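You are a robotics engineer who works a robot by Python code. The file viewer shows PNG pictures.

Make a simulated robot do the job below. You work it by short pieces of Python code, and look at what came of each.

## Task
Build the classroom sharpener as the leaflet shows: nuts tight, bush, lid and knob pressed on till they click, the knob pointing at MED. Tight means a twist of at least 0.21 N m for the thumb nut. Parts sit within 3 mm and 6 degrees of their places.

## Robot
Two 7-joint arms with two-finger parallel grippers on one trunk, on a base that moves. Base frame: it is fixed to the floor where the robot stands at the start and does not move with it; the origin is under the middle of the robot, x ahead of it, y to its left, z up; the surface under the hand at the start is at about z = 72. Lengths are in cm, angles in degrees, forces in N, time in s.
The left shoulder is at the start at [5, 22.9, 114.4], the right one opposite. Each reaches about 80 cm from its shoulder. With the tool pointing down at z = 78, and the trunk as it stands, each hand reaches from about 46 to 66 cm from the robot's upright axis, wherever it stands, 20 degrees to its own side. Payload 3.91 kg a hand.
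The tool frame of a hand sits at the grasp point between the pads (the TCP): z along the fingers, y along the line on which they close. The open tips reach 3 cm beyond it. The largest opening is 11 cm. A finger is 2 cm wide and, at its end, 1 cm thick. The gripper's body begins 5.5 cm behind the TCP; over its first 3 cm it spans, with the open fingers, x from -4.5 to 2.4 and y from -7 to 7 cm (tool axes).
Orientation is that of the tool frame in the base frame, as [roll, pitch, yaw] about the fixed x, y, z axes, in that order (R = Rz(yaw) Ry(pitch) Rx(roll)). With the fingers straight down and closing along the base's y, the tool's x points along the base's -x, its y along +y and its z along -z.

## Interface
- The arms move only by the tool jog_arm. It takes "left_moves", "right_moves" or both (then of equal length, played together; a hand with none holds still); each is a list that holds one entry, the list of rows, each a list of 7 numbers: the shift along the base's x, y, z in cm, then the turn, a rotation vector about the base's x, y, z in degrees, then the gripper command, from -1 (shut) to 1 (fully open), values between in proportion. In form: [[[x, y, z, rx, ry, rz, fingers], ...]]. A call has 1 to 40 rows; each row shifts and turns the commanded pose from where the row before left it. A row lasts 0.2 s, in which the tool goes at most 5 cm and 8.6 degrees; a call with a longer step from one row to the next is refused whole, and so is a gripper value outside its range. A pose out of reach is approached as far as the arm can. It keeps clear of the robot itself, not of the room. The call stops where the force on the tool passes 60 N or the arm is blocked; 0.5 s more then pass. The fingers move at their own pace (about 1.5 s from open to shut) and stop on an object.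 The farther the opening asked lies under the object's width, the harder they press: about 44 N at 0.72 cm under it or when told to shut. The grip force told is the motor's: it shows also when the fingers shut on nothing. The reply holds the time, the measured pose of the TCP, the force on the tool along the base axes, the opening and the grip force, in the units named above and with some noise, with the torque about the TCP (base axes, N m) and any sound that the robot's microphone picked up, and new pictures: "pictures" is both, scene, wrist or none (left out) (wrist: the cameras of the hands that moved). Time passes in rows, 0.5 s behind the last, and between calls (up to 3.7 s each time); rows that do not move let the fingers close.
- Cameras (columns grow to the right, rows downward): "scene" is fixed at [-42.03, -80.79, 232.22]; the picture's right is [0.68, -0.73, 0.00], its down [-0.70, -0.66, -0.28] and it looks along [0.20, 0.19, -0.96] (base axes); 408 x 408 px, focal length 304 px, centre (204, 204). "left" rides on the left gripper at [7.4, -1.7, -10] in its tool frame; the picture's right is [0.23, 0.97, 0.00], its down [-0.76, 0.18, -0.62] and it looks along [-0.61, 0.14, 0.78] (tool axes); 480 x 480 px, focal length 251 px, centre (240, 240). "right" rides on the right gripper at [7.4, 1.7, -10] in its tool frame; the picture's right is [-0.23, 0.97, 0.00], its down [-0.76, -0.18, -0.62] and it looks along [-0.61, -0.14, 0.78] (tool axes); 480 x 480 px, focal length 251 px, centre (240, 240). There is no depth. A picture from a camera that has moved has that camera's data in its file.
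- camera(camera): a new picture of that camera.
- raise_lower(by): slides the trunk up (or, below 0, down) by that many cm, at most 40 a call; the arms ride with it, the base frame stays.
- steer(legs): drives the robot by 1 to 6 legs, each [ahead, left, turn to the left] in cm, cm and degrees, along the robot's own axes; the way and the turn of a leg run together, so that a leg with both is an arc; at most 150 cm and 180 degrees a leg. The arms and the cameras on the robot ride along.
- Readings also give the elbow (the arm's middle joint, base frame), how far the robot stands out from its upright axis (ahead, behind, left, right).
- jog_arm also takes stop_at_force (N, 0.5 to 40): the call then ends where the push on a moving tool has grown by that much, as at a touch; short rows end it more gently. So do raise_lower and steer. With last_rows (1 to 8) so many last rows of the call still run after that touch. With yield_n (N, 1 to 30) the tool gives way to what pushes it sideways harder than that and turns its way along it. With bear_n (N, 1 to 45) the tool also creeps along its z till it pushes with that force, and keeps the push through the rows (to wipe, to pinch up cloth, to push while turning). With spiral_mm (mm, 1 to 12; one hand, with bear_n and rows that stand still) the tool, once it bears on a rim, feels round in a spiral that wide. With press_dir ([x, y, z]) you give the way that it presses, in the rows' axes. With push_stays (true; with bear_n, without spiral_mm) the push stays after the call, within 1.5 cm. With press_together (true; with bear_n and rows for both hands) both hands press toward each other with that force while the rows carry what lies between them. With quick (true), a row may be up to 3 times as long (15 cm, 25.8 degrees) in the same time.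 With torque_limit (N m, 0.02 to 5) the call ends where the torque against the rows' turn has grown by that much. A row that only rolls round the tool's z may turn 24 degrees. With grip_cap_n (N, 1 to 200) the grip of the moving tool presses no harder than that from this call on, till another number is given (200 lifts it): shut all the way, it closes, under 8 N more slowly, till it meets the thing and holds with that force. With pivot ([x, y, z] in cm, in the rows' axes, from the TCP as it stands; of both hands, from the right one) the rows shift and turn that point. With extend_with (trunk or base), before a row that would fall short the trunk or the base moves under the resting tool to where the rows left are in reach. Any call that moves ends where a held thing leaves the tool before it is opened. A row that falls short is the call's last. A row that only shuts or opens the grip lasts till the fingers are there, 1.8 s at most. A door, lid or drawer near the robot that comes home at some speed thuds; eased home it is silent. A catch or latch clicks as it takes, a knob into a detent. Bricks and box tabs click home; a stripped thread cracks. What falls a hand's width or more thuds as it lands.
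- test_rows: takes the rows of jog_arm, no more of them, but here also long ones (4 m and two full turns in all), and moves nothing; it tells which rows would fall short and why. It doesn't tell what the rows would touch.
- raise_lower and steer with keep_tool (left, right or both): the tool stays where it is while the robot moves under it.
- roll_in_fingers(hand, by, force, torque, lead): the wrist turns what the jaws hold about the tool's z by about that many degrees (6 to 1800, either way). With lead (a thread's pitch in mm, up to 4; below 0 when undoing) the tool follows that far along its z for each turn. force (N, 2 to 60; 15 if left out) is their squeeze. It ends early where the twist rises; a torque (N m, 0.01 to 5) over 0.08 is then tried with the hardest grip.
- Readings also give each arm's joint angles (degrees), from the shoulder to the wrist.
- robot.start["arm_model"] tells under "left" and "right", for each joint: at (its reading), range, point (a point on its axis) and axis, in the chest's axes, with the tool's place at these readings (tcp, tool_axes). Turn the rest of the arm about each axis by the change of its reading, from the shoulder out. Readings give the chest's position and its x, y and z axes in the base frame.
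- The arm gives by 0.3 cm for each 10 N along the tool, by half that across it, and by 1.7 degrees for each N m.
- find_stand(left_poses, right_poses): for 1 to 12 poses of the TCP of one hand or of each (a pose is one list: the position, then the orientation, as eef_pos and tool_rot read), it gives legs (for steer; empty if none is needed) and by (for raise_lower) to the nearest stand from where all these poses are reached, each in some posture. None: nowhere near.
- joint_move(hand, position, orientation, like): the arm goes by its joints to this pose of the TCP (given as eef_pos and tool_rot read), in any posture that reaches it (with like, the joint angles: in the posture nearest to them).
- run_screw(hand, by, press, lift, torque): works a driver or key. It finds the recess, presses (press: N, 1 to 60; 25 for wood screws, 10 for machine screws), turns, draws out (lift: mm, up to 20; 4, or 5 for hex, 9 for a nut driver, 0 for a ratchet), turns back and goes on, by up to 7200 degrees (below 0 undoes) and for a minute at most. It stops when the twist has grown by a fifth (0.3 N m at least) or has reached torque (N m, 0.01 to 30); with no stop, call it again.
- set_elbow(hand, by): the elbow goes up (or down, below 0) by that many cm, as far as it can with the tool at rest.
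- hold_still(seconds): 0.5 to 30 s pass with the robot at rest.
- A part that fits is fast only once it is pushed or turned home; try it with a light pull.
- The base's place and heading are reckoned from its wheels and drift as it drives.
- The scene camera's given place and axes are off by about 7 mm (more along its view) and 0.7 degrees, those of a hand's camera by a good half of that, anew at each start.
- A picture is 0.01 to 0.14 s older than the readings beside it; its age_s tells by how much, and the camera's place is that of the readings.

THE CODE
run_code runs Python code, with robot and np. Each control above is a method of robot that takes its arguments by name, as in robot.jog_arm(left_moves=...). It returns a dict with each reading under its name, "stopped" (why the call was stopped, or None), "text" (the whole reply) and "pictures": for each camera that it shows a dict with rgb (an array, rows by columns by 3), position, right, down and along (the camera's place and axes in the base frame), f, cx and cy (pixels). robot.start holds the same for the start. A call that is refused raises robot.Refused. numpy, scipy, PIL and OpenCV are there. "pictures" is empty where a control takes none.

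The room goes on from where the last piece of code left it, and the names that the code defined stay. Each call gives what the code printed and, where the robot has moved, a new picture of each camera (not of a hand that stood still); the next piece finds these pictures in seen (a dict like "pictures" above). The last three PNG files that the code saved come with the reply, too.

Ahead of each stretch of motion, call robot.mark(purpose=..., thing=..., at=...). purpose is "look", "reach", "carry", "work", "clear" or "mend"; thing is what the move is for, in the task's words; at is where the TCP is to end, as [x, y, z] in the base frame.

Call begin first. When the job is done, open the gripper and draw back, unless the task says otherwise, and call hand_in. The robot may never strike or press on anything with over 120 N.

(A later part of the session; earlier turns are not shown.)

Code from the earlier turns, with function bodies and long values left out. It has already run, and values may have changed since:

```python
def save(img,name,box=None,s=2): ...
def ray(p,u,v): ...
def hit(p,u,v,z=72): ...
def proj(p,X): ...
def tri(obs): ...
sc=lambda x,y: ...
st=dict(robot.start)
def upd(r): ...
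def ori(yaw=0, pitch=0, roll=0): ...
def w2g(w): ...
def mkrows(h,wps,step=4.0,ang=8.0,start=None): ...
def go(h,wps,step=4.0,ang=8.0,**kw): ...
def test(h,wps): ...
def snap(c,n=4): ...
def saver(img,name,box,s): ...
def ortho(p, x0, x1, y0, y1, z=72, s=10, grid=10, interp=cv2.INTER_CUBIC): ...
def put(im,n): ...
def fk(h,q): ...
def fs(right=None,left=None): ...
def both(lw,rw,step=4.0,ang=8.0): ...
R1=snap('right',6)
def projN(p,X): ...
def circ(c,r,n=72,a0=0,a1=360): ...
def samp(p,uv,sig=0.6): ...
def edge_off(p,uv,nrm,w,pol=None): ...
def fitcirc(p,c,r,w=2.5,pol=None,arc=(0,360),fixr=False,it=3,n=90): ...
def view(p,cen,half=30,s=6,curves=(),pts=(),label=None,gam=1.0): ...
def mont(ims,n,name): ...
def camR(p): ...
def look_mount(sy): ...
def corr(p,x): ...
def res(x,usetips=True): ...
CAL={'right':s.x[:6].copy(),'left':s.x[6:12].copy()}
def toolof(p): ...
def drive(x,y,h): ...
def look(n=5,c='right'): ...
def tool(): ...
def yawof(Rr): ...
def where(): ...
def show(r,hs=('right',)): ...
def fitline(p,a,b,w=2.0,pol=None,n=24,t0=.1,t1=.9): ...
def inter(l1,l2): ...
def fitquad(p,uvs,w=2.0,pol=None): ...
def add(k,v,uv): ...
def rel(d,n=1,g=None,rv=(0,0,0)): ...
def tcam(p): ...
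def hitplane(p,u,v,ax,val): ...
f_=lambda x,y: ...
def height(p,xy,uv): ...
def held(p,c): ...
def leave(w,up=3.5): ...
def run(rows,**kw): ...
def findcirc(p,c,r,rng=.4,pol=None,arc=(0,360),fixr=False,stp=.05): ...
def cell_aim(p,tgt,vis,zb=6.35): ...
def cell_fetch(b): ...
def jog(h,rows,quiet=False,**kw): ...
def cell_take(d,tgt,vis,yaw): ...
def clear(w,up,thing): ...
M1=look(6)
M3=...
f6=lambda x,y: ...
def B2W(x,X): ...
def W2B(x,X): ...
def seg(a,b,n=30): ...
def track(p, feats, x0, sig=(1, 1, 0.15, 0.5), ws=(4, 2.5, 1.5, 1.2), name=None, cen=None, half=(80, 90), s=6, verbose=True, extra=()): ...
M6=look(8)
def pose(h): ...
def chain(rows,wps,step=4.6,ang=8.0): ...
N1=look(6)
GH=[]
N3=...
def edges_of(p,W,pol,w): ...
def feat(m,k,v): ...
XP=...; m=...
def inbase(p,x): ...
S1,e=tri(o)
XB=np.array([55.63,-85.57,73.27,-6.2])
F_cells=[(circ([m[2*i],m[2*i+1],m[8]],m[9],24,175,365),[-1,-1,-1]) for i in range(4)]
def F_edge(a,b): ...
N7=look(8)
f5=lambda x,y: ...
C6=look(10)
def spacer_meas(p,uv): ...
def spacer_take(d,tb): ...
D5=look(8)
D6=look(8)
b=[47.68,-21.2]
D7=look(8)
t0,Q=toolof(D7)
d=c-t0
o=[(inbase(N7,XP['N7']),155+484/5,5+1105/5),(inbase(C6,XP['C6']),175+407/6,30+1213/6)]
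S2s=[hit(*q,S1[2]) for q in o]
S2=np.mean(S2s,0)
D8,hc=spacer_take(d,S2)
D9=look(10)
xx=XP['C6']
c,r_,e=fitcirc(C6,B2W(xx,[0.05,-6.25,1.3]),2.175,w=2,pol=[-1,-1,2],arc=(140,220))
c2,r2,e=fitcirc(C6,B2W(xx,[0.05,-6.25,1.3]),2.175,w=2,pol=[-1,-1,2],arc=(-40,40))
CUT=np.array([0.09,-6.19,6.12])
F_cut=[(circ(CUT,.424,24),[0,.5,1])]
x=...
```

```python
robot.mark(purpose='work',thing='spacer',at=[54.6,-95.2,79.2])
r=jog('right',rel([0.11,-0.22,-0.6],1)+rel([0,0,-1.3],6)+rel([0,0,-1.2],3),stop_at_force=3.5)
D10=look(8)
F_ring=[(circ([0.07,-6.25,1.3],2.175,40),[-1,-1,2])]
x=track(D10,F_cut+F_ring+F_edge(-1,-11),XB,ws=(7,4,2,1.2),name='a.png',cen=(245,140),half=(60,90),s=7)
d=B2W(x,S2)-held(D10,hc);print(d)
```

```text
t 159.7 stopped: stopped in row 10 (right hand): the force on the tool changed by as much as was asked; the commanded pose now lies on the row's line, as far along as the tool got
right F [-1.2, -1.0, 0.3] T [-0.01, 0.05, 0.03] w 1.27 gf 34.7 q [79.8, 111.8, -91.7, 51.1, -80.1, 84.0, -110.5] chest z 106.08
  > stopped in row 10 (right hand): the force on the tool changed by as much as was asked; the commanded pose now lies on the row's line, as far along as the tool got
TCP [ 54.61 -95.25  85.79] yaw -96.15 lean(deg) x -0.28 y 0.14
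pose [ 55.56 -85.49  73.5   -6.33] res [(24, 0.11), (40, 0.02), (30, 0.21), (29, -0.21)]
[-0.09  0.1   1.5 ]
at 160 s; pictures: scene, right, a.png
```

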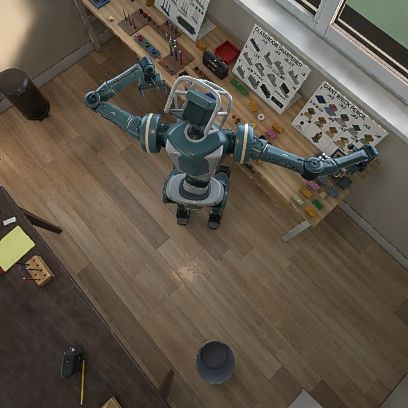

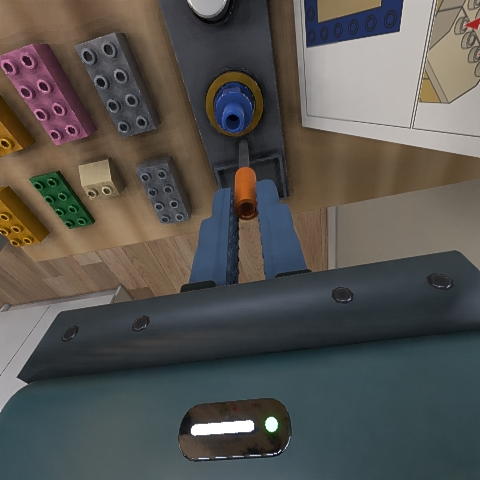

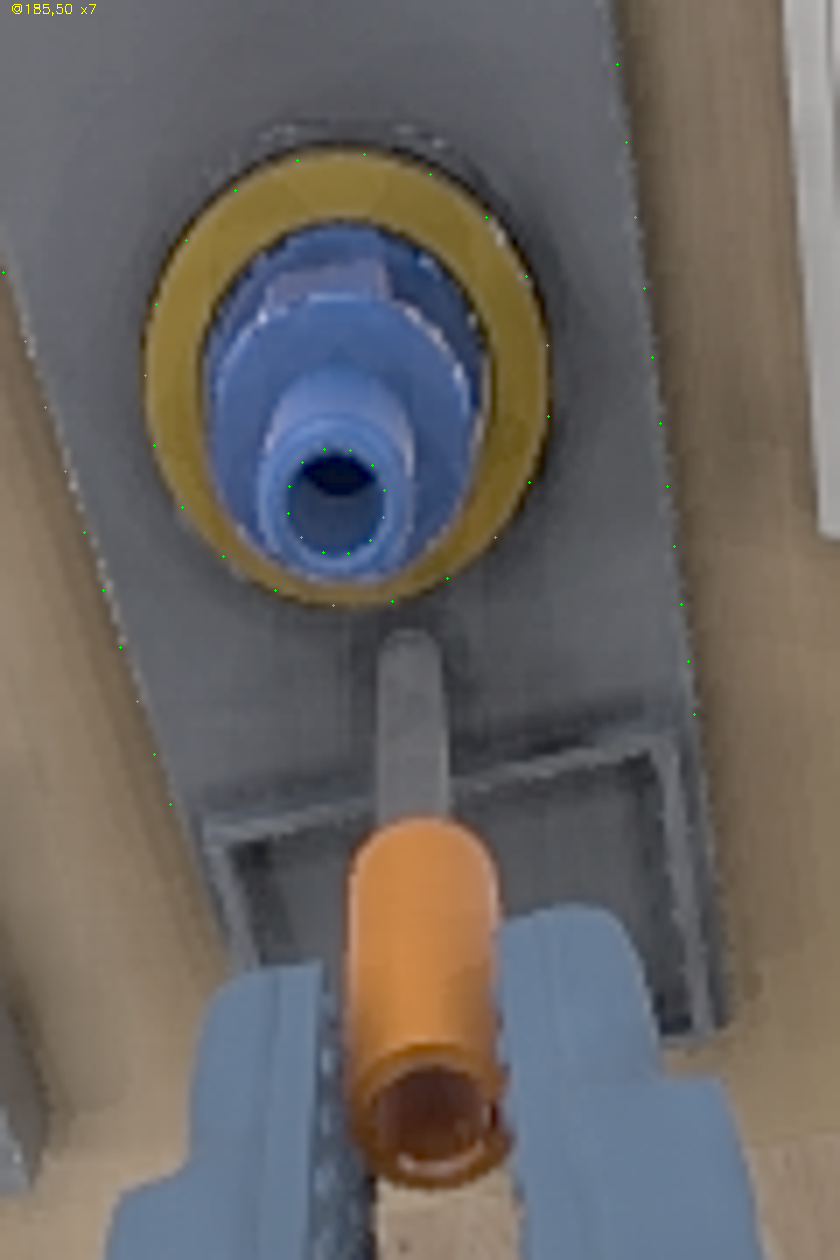

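```python
r=jog('right',rel([-0.05,-0.01,-.4],1)+rel([0,0,-5.4],11)+rel([0,0,-1.0],5),stop_at_force=7,yield_n=2)
D11=look(8)
x=track(D11,F_cut+F_ring+F_edge(-2,-9),XB,ws=(7,4,2,1.2),name='a.png',cen=(245,150),half=(70,100),s=6)
d=B2W(x,[S2[0],S2[1],0])-held(D11,hc);print(d)
```

```text
t 163.4 stopped: None
right F [-1.2, 0.1, 2.7] T [-0.02, 0.03, -0.04] w 1.27 gf 34.2 q [85.1, 109.1, -109.5, 48.9, -72.4, 73.0, -112.3] chest z 106.09
TCP [ 54.51 -95.3   78.96] yaw -96.09 lean(deg) x 0.09 y 0.00
pose [ 55.53 -85.63  73.26  -6.65] res [(22, 0.03), (32, 0.01), (30, 0.49), (27, -0.3)]
[-0.11  0.03  0.15]
at 163 s; pictures: scene, right, a.png
```

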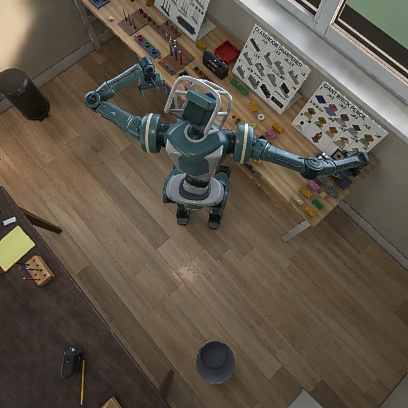

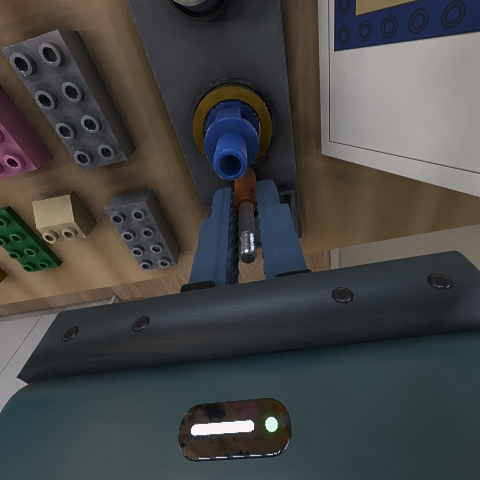

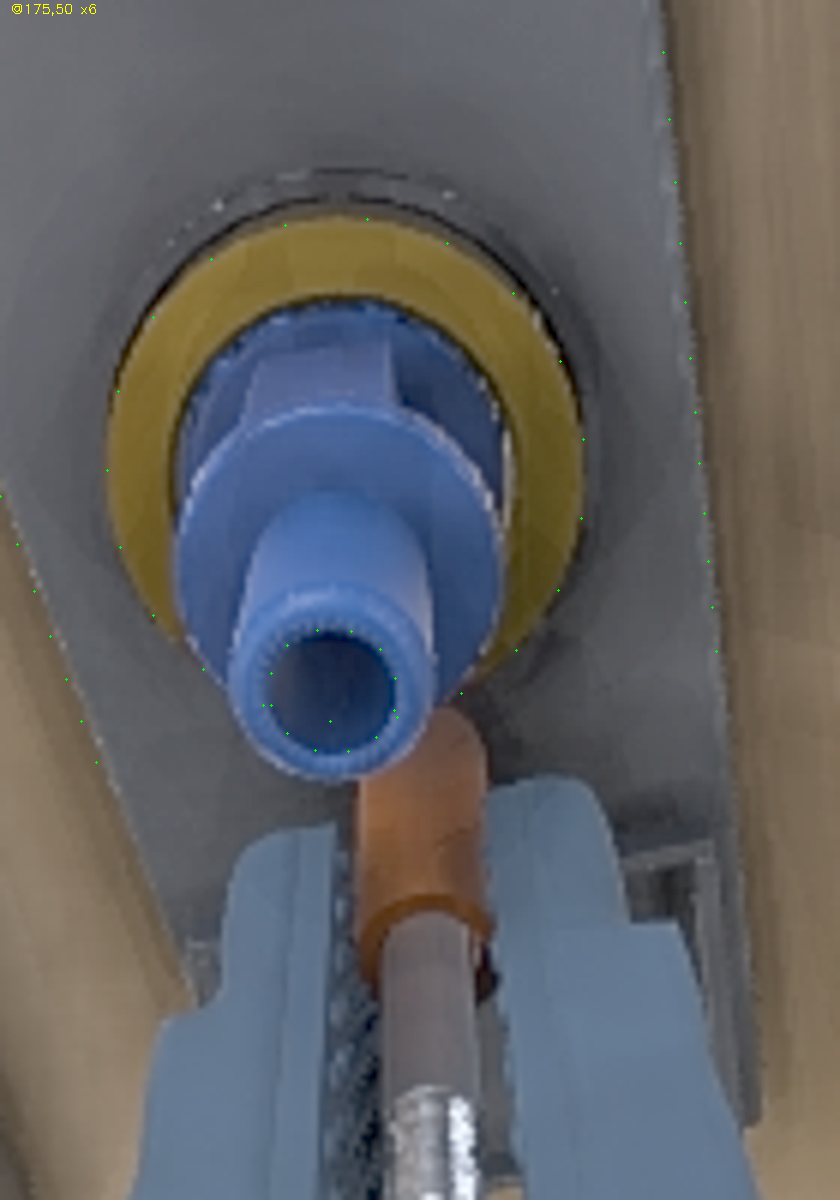

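```python
clear(2.4,6.5,'spacer')
D12=look(10)
x=track(D12,F_cut+F_ring+F_edge(-1,-11),XB,ws=(7,4,2,1.2),name='b.png',cen=(245,140),half=(60,100),s=7,extra=[circ(S2,.28,16),circ([S2[0],S2[1],4.0],.69,24)]);XP['D12']=x
b=[63.1,-14.7]
robot.mark(purpose='reach',thing='green plate',at=[b[0],b[1],75.7])
r=run(chain([],[([54.5,-88,86.3],None,w2g(5.2)),([55,-74,86.3],None),([60,-30,85],ori(-96.2)),([b[0]-.6,b[1]-3.5,82],None,None,3.4),([b[0],b[1],79.7],None,None,2.2)]))
E1=look(8); put(view(E1,(245,150),(150,130),4),'a.png')
```

```text
pose [ 55.51 -85.62  73.36  -6.28] res [(24, 0.01), (39, -0.06), (29, 0.29), (29, -0.29)]
t 169.5 stopped: None
right F [-0.5, -0.8, -0.3] T [0.02, 0.03, 0.02] w 5.19 gf 0.1 q [78.5, 20.4, -81.2, 52.1, -101.5, 87.3, -17.9] chest z 106.3
TCP [ 62.99 -14.74  79.71] yaw -96.03 lean(deg) x 0.02 y -0.07
at 169 s; pictures: scene, right, b.png, a.png
```

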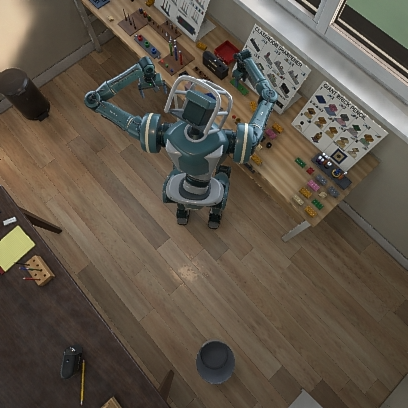

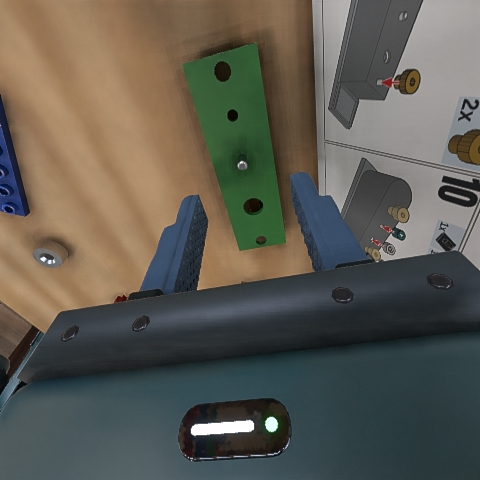

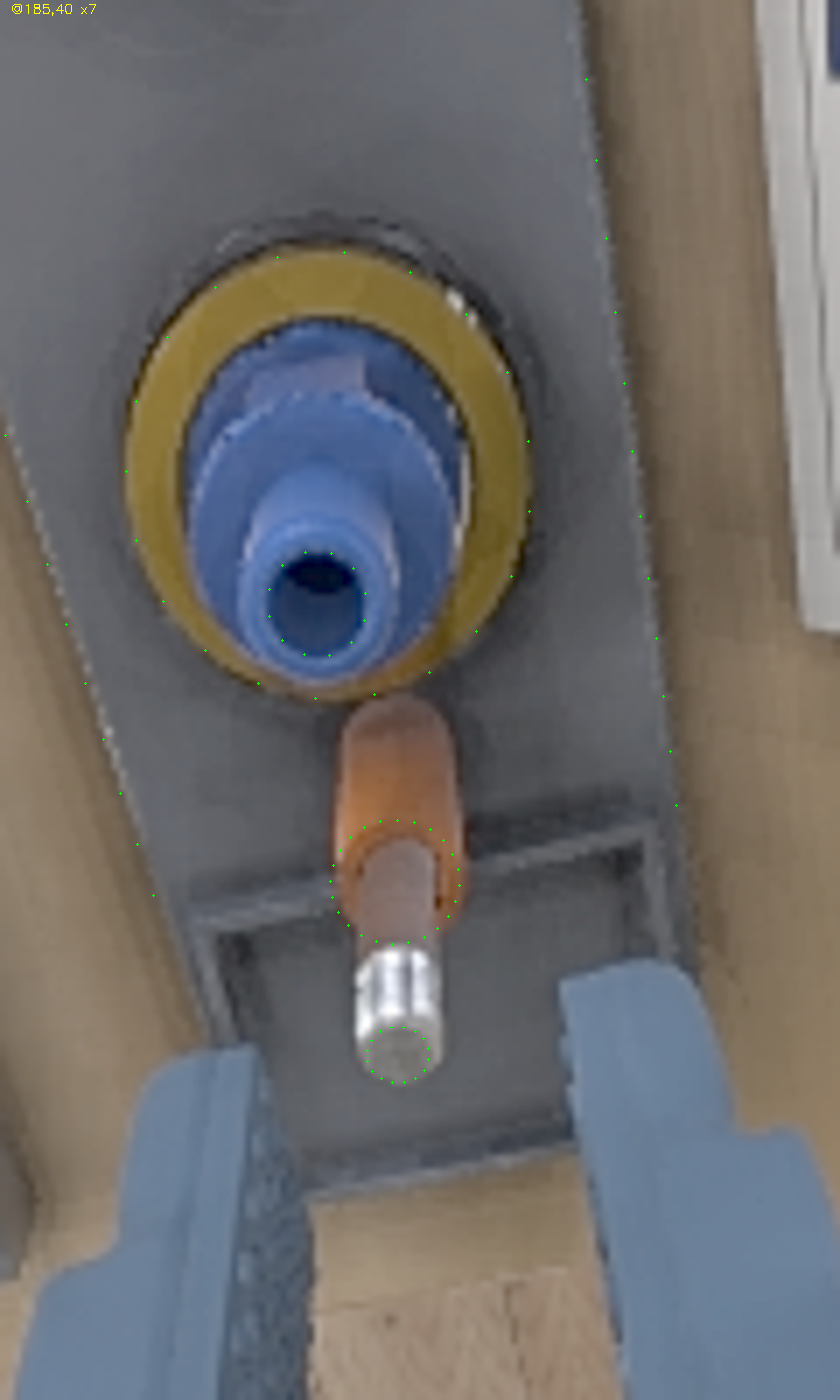

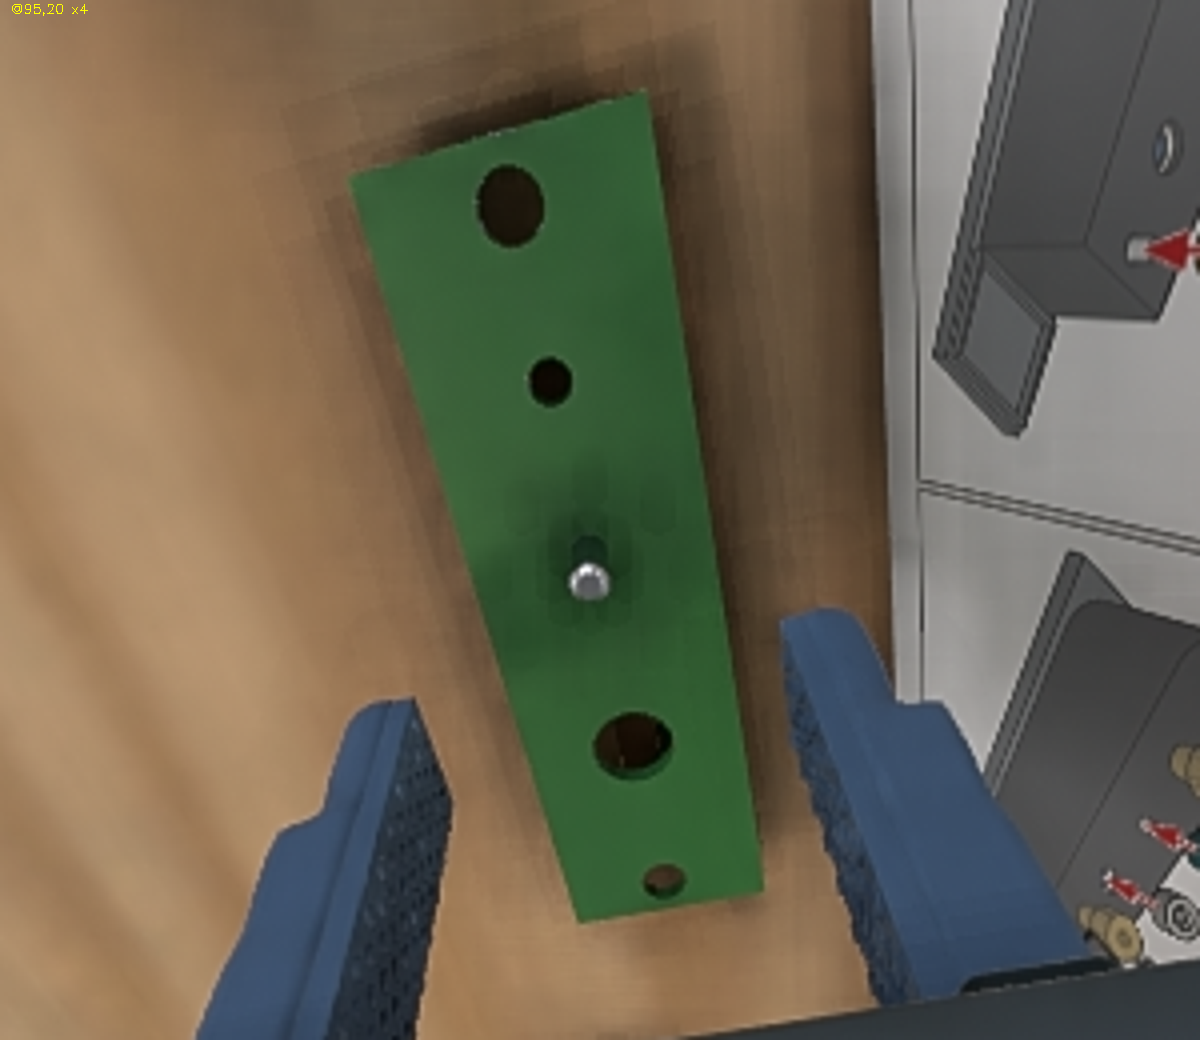

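```python
f4=lambda x,y:(95+x/4,20+y/4)
q=fitquad(E1,[f4(350,176),f4(645,90),f4(764,890),f4(579,922)],w=2)
for z in (73.45,73.65):
    Cn=np.array([hit(E1,*uv,z) for uv in q]);print(z,Cn,np.linalg.norm(Cn[0]-Cn[1]),np.linalg.norm(Cn[2]-Cn[3]),np.linalg.norm(Cn[0]-Cn[3]))
H=[]
for uv,rr,arc in [((511,206),.45,(0,360)),((550,382),.31,(0,360)),((633,745),.72,(-20,200)),((664,880),.45,(-20,200))]:
    c,r_,e=fitcirc(E1,hit(E1,*f4(*uv),73.55),rr,pol=[0,1,0],arc=arc,w=1.5);H.append(c);print(c,r_,e)
H=np.array(H);print(np.linalg.norm(H-H[0],axis=1))
for i in (0,1): print(tri([(E1,*proj(E1,H[i])),(N1,*proj(N1,GH[i][0]))]))
Cn=np.array([hit(E1,*uv,73.55) for uv in q]);cen=Cn.mean(0);ax=(Cn[0]+Cn[1]-Cn[2]-Cn[3])/2;print(cen,np.degrees(np.arctan2(-ax[0],ax[1])),toolof(E1)[0],'pin',hit(E1,*f4(590,552),73.55))
```

```text
73.45 [[ 61.75  -7.62  73.45]
 [ 65.81  -8.03  73.45]
 [ 64.32 -21.52  73.45]
 [ 60.37 -21.08  73.45]] 4.073632137307749 3.982877276206582 13.53758051995374
73.65 [[ 61.79  -7.62  73.65]
 [ 65.8   -8.02  73.65]
 [ 64.33 -21.35  73.65]
 [ 60.42 -20.92  73.65]] 4.023647445180979 3.934006173534667 13.37147033336272
[63.69 -8.63 73.55] 0.4540676563724219 0.1689771883566995
[ 63.46 -10.84  73.55] 0.3202391614470247 0.07357264652977072
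[ 62.78 -17.21  73.55] 0.7315131103014613 0.07557548400252596
[ 62.44 -20.47  73.55] 0.4360665446020102 0.07616949383845523
[ 0.    2.22  8.63 11.9 ]
(array([63.71, -8.61, 73.68]), [array([-0. , -0.2]), array([-0. ,  0.2])])
(array([ 63.48, -10.8 ,  73.67]), [array([ 0. , -0.4]), array([-0.1,  0.4])])
[ 63.07 -14.52  73.55] -6.0750036352307255 [ 62.99 -14.74  79.71] pin [ 63.19 -13.44  73.55]
at 169 s; pictures: none, as the robot has not moved
```

```python
def conv(p,x,b0,b1,z=-.05):
    out=[]
    for a in (-3.44,3.44):
        l=fitline(p,proj(p,B2W(x,[a,b0,z])),proj(p,B2W(x,[a,b1,z])),w=2.5,n=60,t0=0,t1=1)
        out.append([W2B(x,hit(p,*uv,x[2]+z)) for uv in l])
    w0=out[1][0][0]-out[0][0][0];w1=out[1][1][0]-out[0][1][0];h=p['position'][2]-x[2]
    return round(w0,3),round(w1,3),'pitch err %.2f'%np.degrees((w0/w1-1)*h/(b0-b1))
for nm,p,x_,b0,b1 in [('M3',M3,XP['M3'],8,-3.5),('M6',M6,XP['M6'],8,-4.5),('N3',N3,XP['N3'],2.5,-8),('N7',N7,XP['N7'],2.5,-14.5),('C6',C6,XP['C6'],2.5,-10),('D12',D12,XP['D12'],-1,-12)]:
    print(nm,conv(p,x_,b0,b1))
x9=track(D9,F_cut+F_ring+F_edge(0,-12),XB,ws=(5,2,1.2),verbose=False);print('D9',conv(D9,x9,0,-13))
# blue plate: a square
for nm,p,uvs in [('M1',M1,[(37,123),(169,162),(154,248),(52,226)]),('R1',corr(R1,CAL['right']),[(132.8,130.3),(205.6,120),(218.7,189.7),(156.2,196.9)])]:
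    q_=fitquad(p,uvs,w=2.5);Cq=np.array([hit(p,*uv,72.2) for uv in q_]);print(nm,[round(np.linalg.norm(Cq[i]-Cq[(i+1)%4]),3) for i in range(4)],np.linalg.norm(Cq[0]-Cq[2]),np.linalg.norm(Cq[1]-Cq[3]))
for nm,p in (('M1',M1),('N1',N1),('E1',E1)):
    pass
```

```text
M3 (np.float64(6.876), np.float64(6.851), 'pitch err 0.44')
M6 (np.float64(6.875), np.float64(6.813), 'pitch err 0.87')
N3 (np.float64(6.864), np.float64(6.879), 'pitch err -0.25')
N7 (np.float64(6.863), np.float64(6.852), 'pitch err 0.12')
C6 (np.float64(6.859), np.float64(6.906), 'pitch err -0.68')
D12 (np.float64(6.864), np.float64(6.867), 'pitch err -0.06')
D9 (np.float64(6.893), np.float64(6.834), 'pitch err 0.96')
M1 [np.float64(9.774), np.float64(9.846), np.float64(9.722), np.float64(9.926)] 13.860698764127331 13.906792003076282
R1 [np.float64(9.686), np.float64(9.695), np.float64(9.766), np.float64(9.68)] 13.771519567235934 13.68300526436558
at 169 s; pictures: none, as the robot has not moved
```

```python
r=jog('right',rel([0.08,0.2,-2],2)+rel([0,0,-1.96],2)+rel([0,0,0],1,g=w2g(3.2)))
E2=look(10)
def plate_inhand(p,zt):
    T=tcam(p);out=[]
    for x0,rr,arc in [(5.9,.45,(0,360)),(3.7,.31,(0,360)),(-2.7,.72,(-80,80))]:
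        out.append(findcirc(T,[x0,0,zt],rr,rng=.4,pol=[0,1,0],arc=arc)); print(out[-1])
    return T,out
zt=(toolof(E2)[0][2]+st['right_eef_pos'][2])/2-73.58
T,o=plate_inhand(E2,zt)
put(view(T,(235,150),(90,130),5,[circ(c,r_,24) for c,r_,e in o]),'b.png')
if 3.6<st['right_gripper_width']<4.1:
    t=B2W(XB,S1)-ori(-96.2).apply([o[0][0][0],0,0]); z=t[2]+zt+.3
    robot.mark(purpose='carry',thing='green plate',at=[t[0],t[1],79.8])
    p0=pose('right')[0]
    r=run(chain(rel([0,0,3],1),[(p0+[-1.5,-3,6.5],None),([58,-40,86.5],None),([t[0]+.5,t[1]+12,86.8],ori(-96.2)),([t[0],t[1]+2.5,z+2.6],None,None,3.3),([t[0],t[1],z+1.6],None,None,1.0)]))
    E3=look(10); put(view(E3,(235,150),(110,140),4.5,gam=.6),'a.png')
```

```text
t 171.1 stopped: None
right F [-0.1, -0.3, -0.4] T [-0.01, -0.02, 0.02] w 3.86 gf 32.4 q [75.0, 18.8, -82.0, 48.3, -102.3, 82.9, -20.0] chest z 106.3
TCP [ 63.08 -14.67  75.54] yaw -95.99 lean(deg) x -0.21 y 0.29
(array([ 6.11, -0.  ,  1.96]), np.float64(0.4545037539136936), 0.08712334217167964)
(array([ 3.92, -0.01,  1.96]), np.float64(0.32244540492661233), 0.15737317014248595)
(array([-2.43, -0.02,  1.96]), np.float64(0.7292802124313491), 0.07735902650505642)
t 176.3 stopped: None
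right F [-0.5, 0.0, -0.8] T [-0.01, 0.01, 0.02] w 3.88 gf 43.2 q [77.3, 116.0, -91.1, 68.7, -80.2, 80.3, -96.9] chest z 106.19
TCP [ 55.38 -89.43  85.1 ] yaw -96.41 lean(deg) x 0.25 y 0.07
at 176 s; pictures: scene, right, b.png, a.png
```

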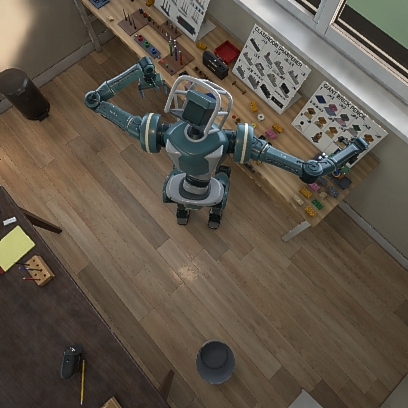

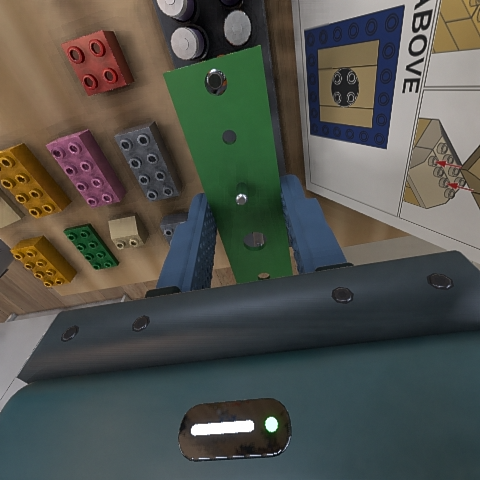

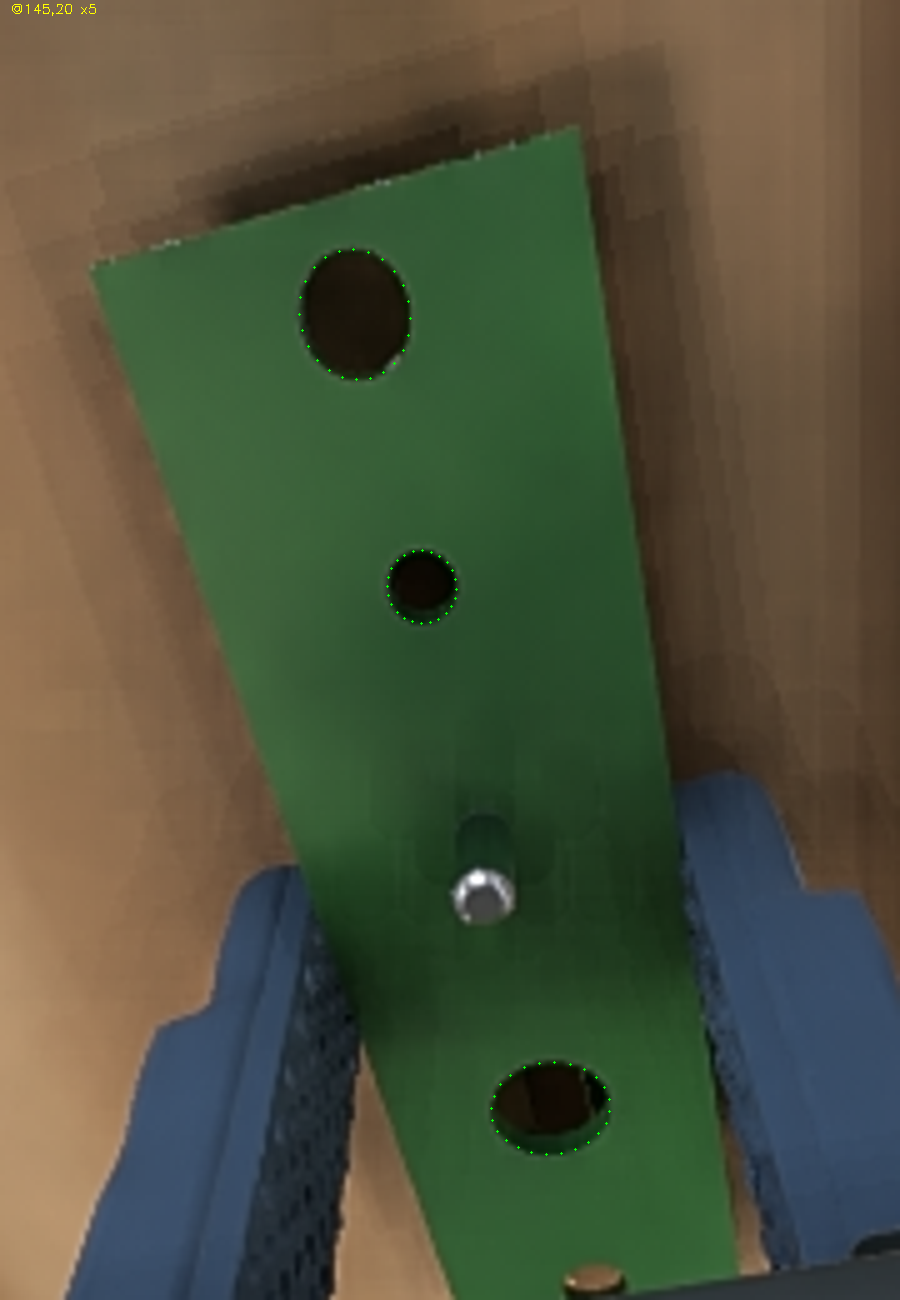

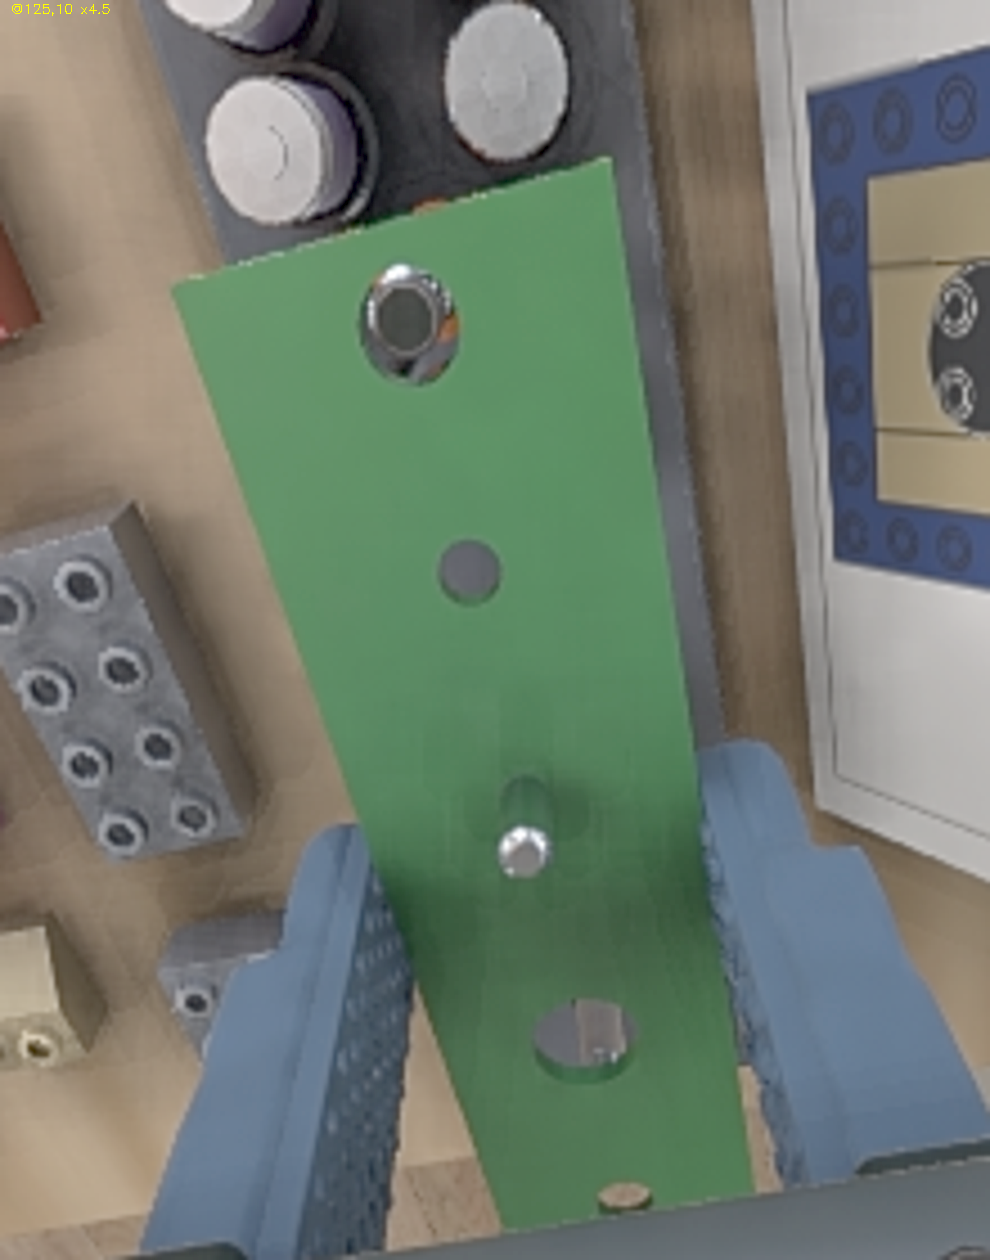

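```python
T,o=plate_inhand(E3,zt)
ft=[(circ(S1,.28,20),[1,1,1]),(circ([m[6],m[7],m[8]],.7,30),[-1,-1,-1]),(circ([m[4],m[5],m[8]],.7,20,90,270),[-1,-1,-1]),(seg([m[19],-6,-.05],[m[19],5,-.05],50),None)]
x=track(E3,ft,XB+[.1,0,0,0],ws=(6,3,2,1.2),name='a.png',cen=(235,110),half=(80,105),s=7,extra=[circ(S2,.28,16),circ(S2-[0,0,1.1],.35,16)])
g1=o[0][0]+[0,0,.3];g3=o[2][0]+[0,0,.3];g4=g1+(g3-g1)*11.9/8.63
G1=W2B(x,held(E3,g1));G4=W2B(x,held(E3,g4));G3=W2B(x,held(E3,g3));print(G1,G3,G4,S1,S2)
print(st['right_tool_rot'],yawof(toolof(E3)[1]))
```

```text
(array([ 6.11, -0.01,  1.96]), np.float64(0.4568448035676063), 0.117813382740033)
(array([ 3.92, -0.01,  1.96]), np.float64(0.3294507389895418), 0.07153669620509764)
(array([-2.62, -0.11,  1.96]), np.float64(0.828934763591244), 0.2542893532897488)
pose [ 55.64 -85.56  73.24  -6.25] res [(9, 0.62), (30, 0.09), (16, -0.02), (48, -0.05)]
[0.18 2.24 9.61] [ 0.05 -6.49  9.6 ] [ 0.01 -9.8   9.59] [-0.01  2.11  7.93] [ 0.03 -9.6   7.93]
[179.9, 0.0, 83.6] -96.41403436290345
at 176 s; pictures: a.png
```

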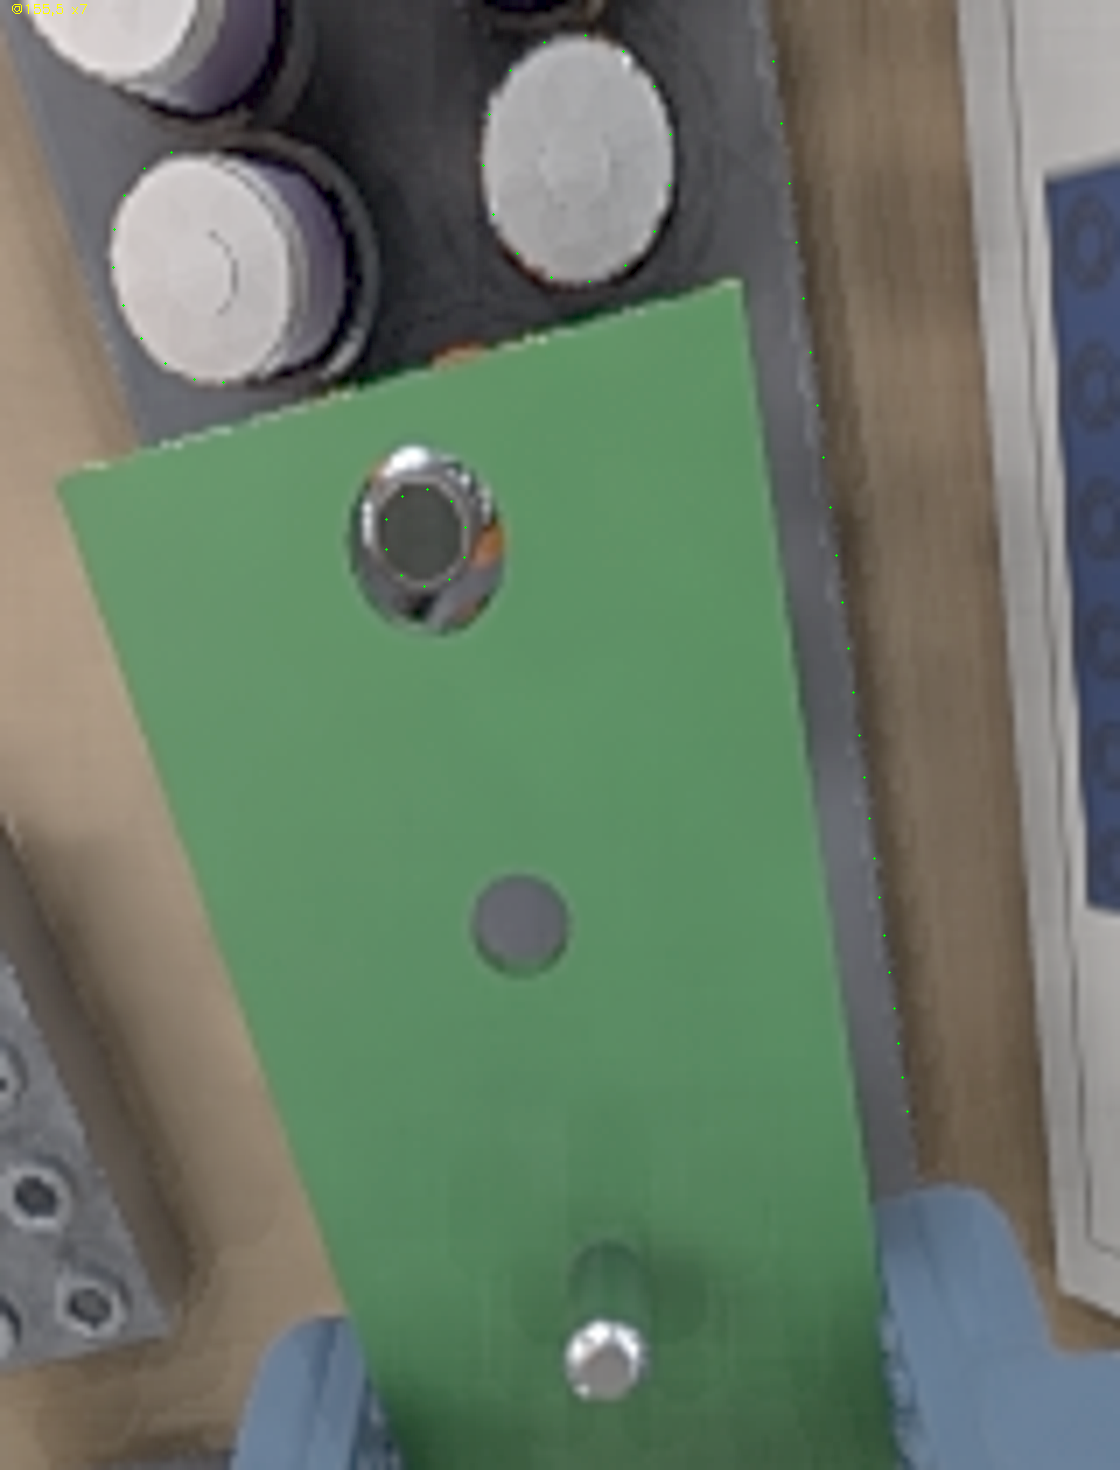

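```python
robot.mark(purpose='work',thing='green plate',at=[55.2,-89.5,79.6])
r=jog('right',rel([-0.178,-0.06,-0.6],1,rv=(0,0,.3))+rel([0,0,-0.6],2))
E4=look(12)
ft[0]=(circ(S1,.27,20),[1,1,1])
x=track(E4,ft,XB,ws=(6,3,2,1.2),name='a.png',cen=(235,150),half=(70,140),s=5.5,extra=[circ(S2,.28,16),circ(S2-[0,0,1.1],.35,16)])
g1=np.array([6.11,-.005,2.26]);g3=np.array([-2.43,-.02,2.26]);g4=g1+(g3-g1)*11.9/8.63
print([W2B(x,held(E4,g)) for g in (g1,g3,g4)])
c,r_,e=fitcirc(E4,B2W(x,S1),.27,w=1.5,pol=[1,1,1]);print('stud',W2B(x,c),r_,e)
```

```text
t 177.2 stopped: None
right F [-0.2, 0.7, -0.7] T [-0.02, 0.01, -0.04] w 3.88 gf 42.8 q [77.7, 116.2, -93.5, 69.3, -79.6, 78.3, -97.3] chest z 106.19
TCP [ 54.98 -89.5   83.9 ] yaw -95.93 lean(deg) x 0.17 y -0.00
pose [ 55.59 -85.63  73.1   -6.26] res [(4, 0.09), (30, 0.3), (18, -0.08), (48, -0.04)]
[array([-0.21,  2.2 ,  8.55]), array([-0.18, -6.34,  8.55]), array([-0.16, -9.57,  8.55])]
stud [-0.16  2.14  7.93] 0.3614453749995281 0.22954815001074397
at 177 s; pictures: scene, right, a.png
```

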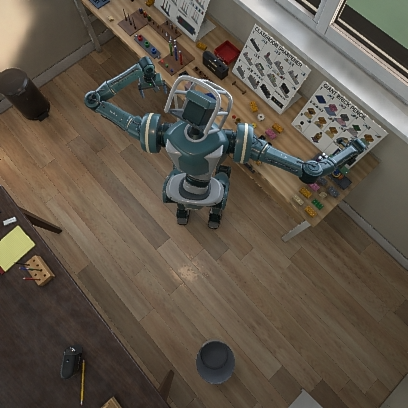

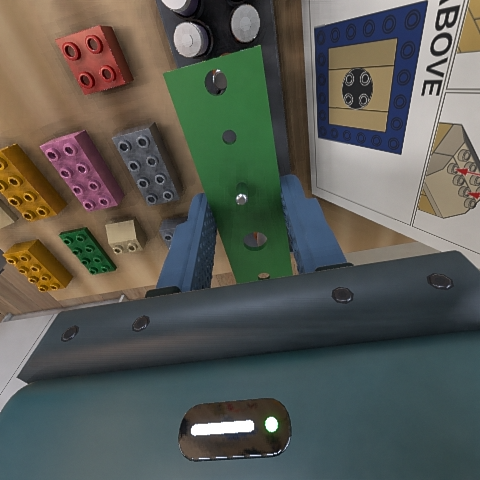

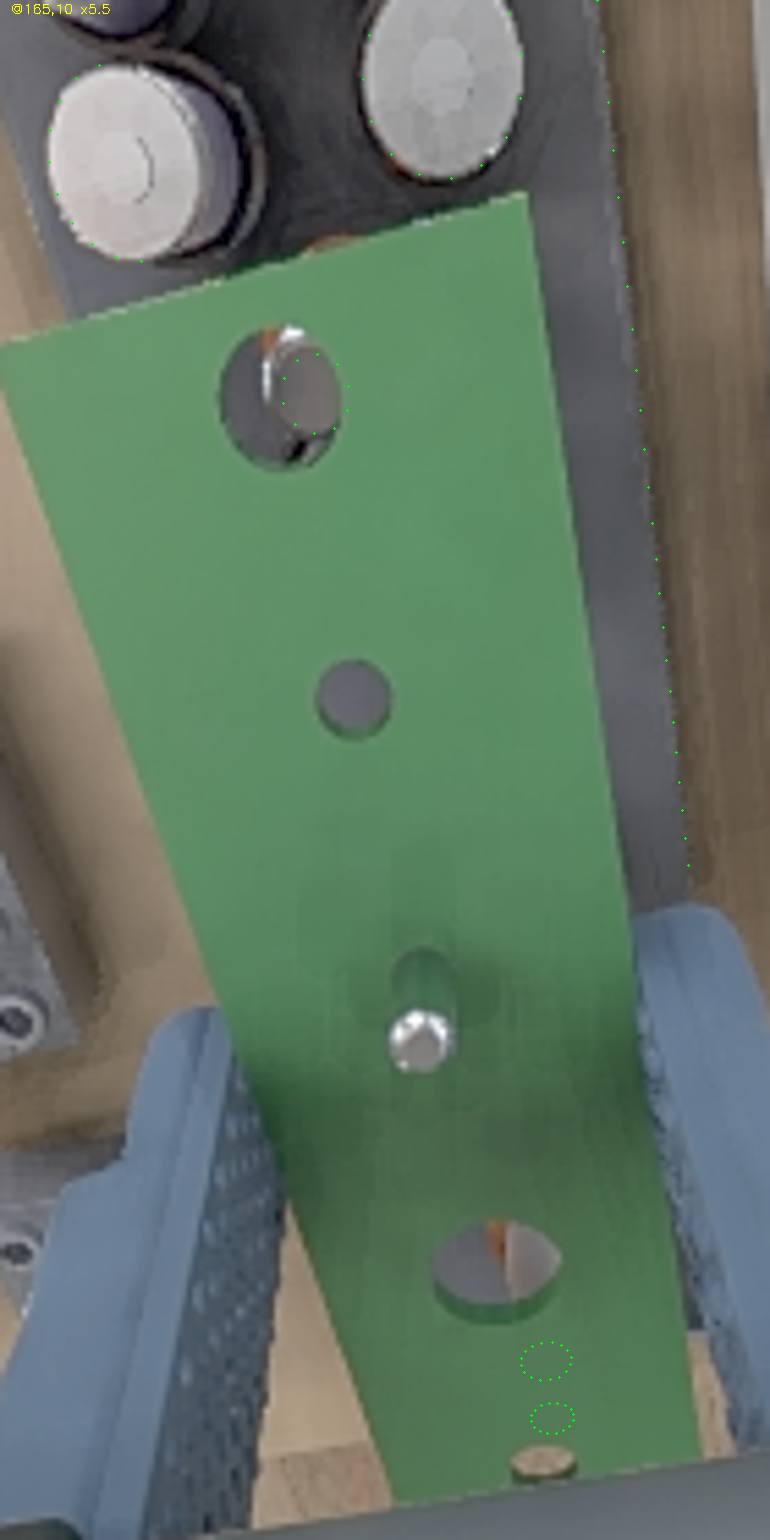

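```python
r=jog('right',rel([0.135,-0.055,-0.15],1)+rel([0,0,-1.2],6),stop_at_force=3.5)
E5=look(12)
ft2=[ft[1],ft[2],ft[3]]
x=track(E5,ft2,XB,ws=(6,3,2,1.2),name='a.png',cen=(235,150),half=(70,140),s=5.5,extra=[circ(S1,.28,16),circ(S2,.28,16),circ(CUT,.65,16)])
print([W2B(x,held(E5,g)) for g in (g1,g3,g4)])
```

```text
t 179.1 stopped: None
right F [0.7, -0.3, 0.8] T [0.02, 0.0, 0.0] w 3.88 gf 43.2 q [79.6, 115.3, -96.6, 68.3, -79.8, 76.7, -97.7] chest z 106.15
TCP [ 55.14 -89.61  82.63] yaw -96.06 lean(deg) x 0.23 y 0.03
pose [ 55.6  -85.67  73.25  -6.32] res [(26, 0.2), (18, 0.03), (47, -0.04)]
[array([-0.04,  2.14,  7.12]), array([-0.02, -6.4 ,  7.11]), array([-0.01, -9.64,  7.11])]
at 179 s; pictures: scene, right, a.png
```

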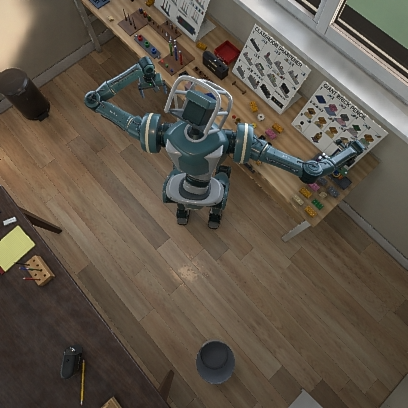

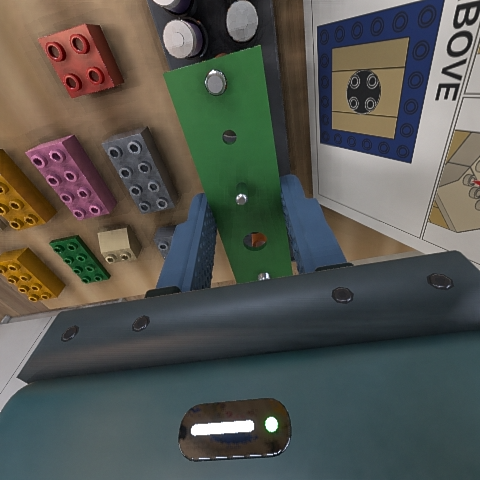

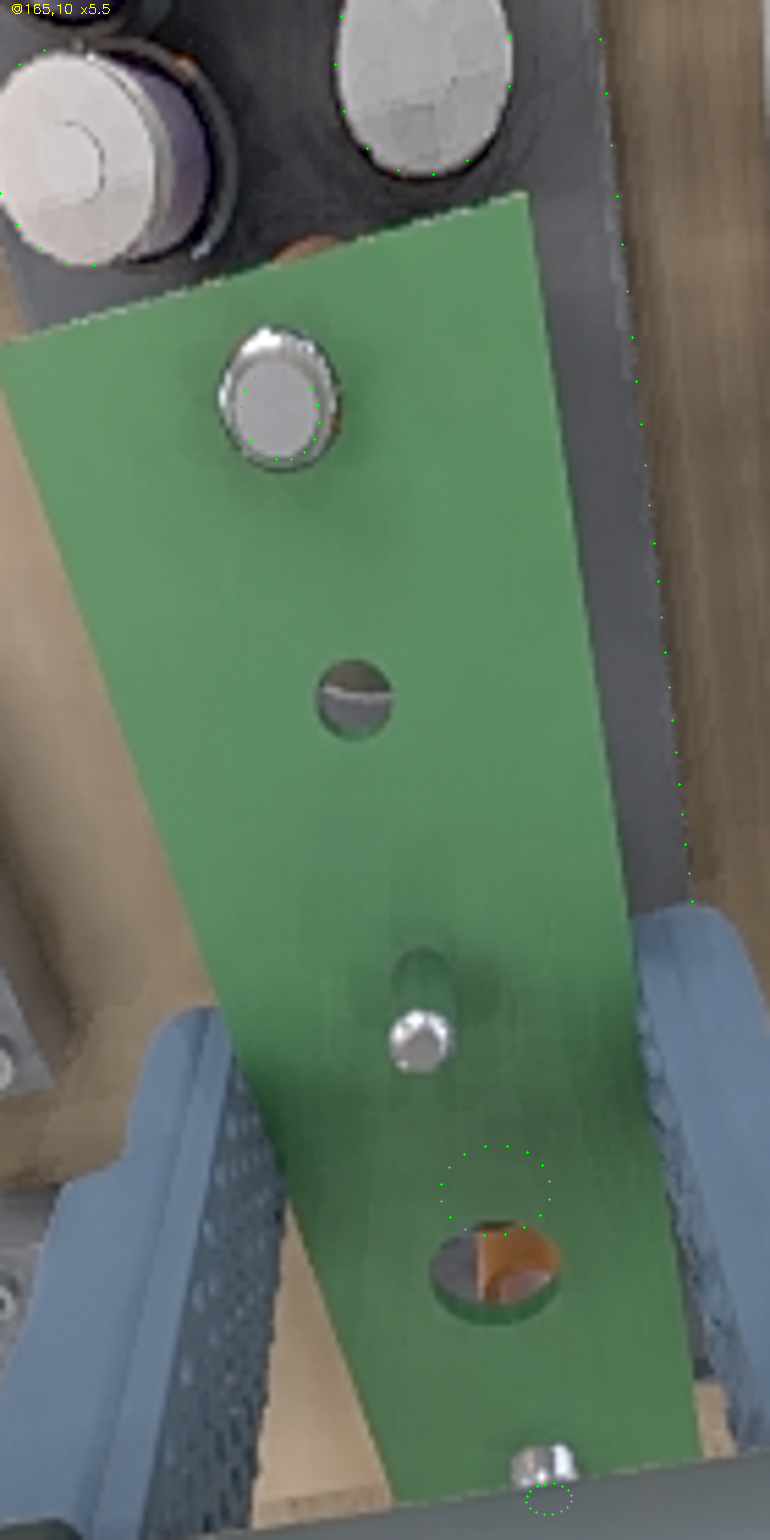

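```python
r=jog('right',rel([0.07,0.055,-0.35],1)+rel([0,0,-1.5],7)+rel([0,0,-1.7],7),stop_at_force=5)
E6=look(12)
x=track(E6,ft2,XB,ws=(6,3,2,1.2),name='a.png',cen=(235,150),half=(70,140),s=5.5,extra=[circ(S1,.28,16),circ(S2,.28,16),circ(CUT,.65,16)])
print([W2B(x,held(E6,g)) for g in (g1,g3,g4)],st['right_eef_pos'])
```

```text
t 182.7 stopped: stopped in row 15 (right hand): the force on the tool changed by as much as was asked; the commanded pose now lies on the row's line, as far along as the tool got
right F [0.0, -0.3, 1.3] T [0.04, -0.01, 0.0] w 3.88 gf 43.2 q [80.3, 113.8, -102.7, 67.0, -77.4, 71.7, -98.4] chest z 106.15
  > stopped in row 15 (right hand): the force on the tool changed by as much as was asked; the commanded pose now lies on the row's line, as far along as the tool got
TCP [ 55.08 -89.52  79.54] yaw -95.98 lean(deg) x 0.26 y 0.20
pose [ 55.54 -85.58  73.08  -6.13] res [(19, 0.17), (18, -0.03), (40, -0.03)]
[array([-0.05,  2.16,  4.23]), array([-0.04, -6.38,  4.2 ]), array([-0.04, -9.62,  4.19])] [55.13, -89.63, 79.76]
at 183 s; pictures: scene, right, a.png
```

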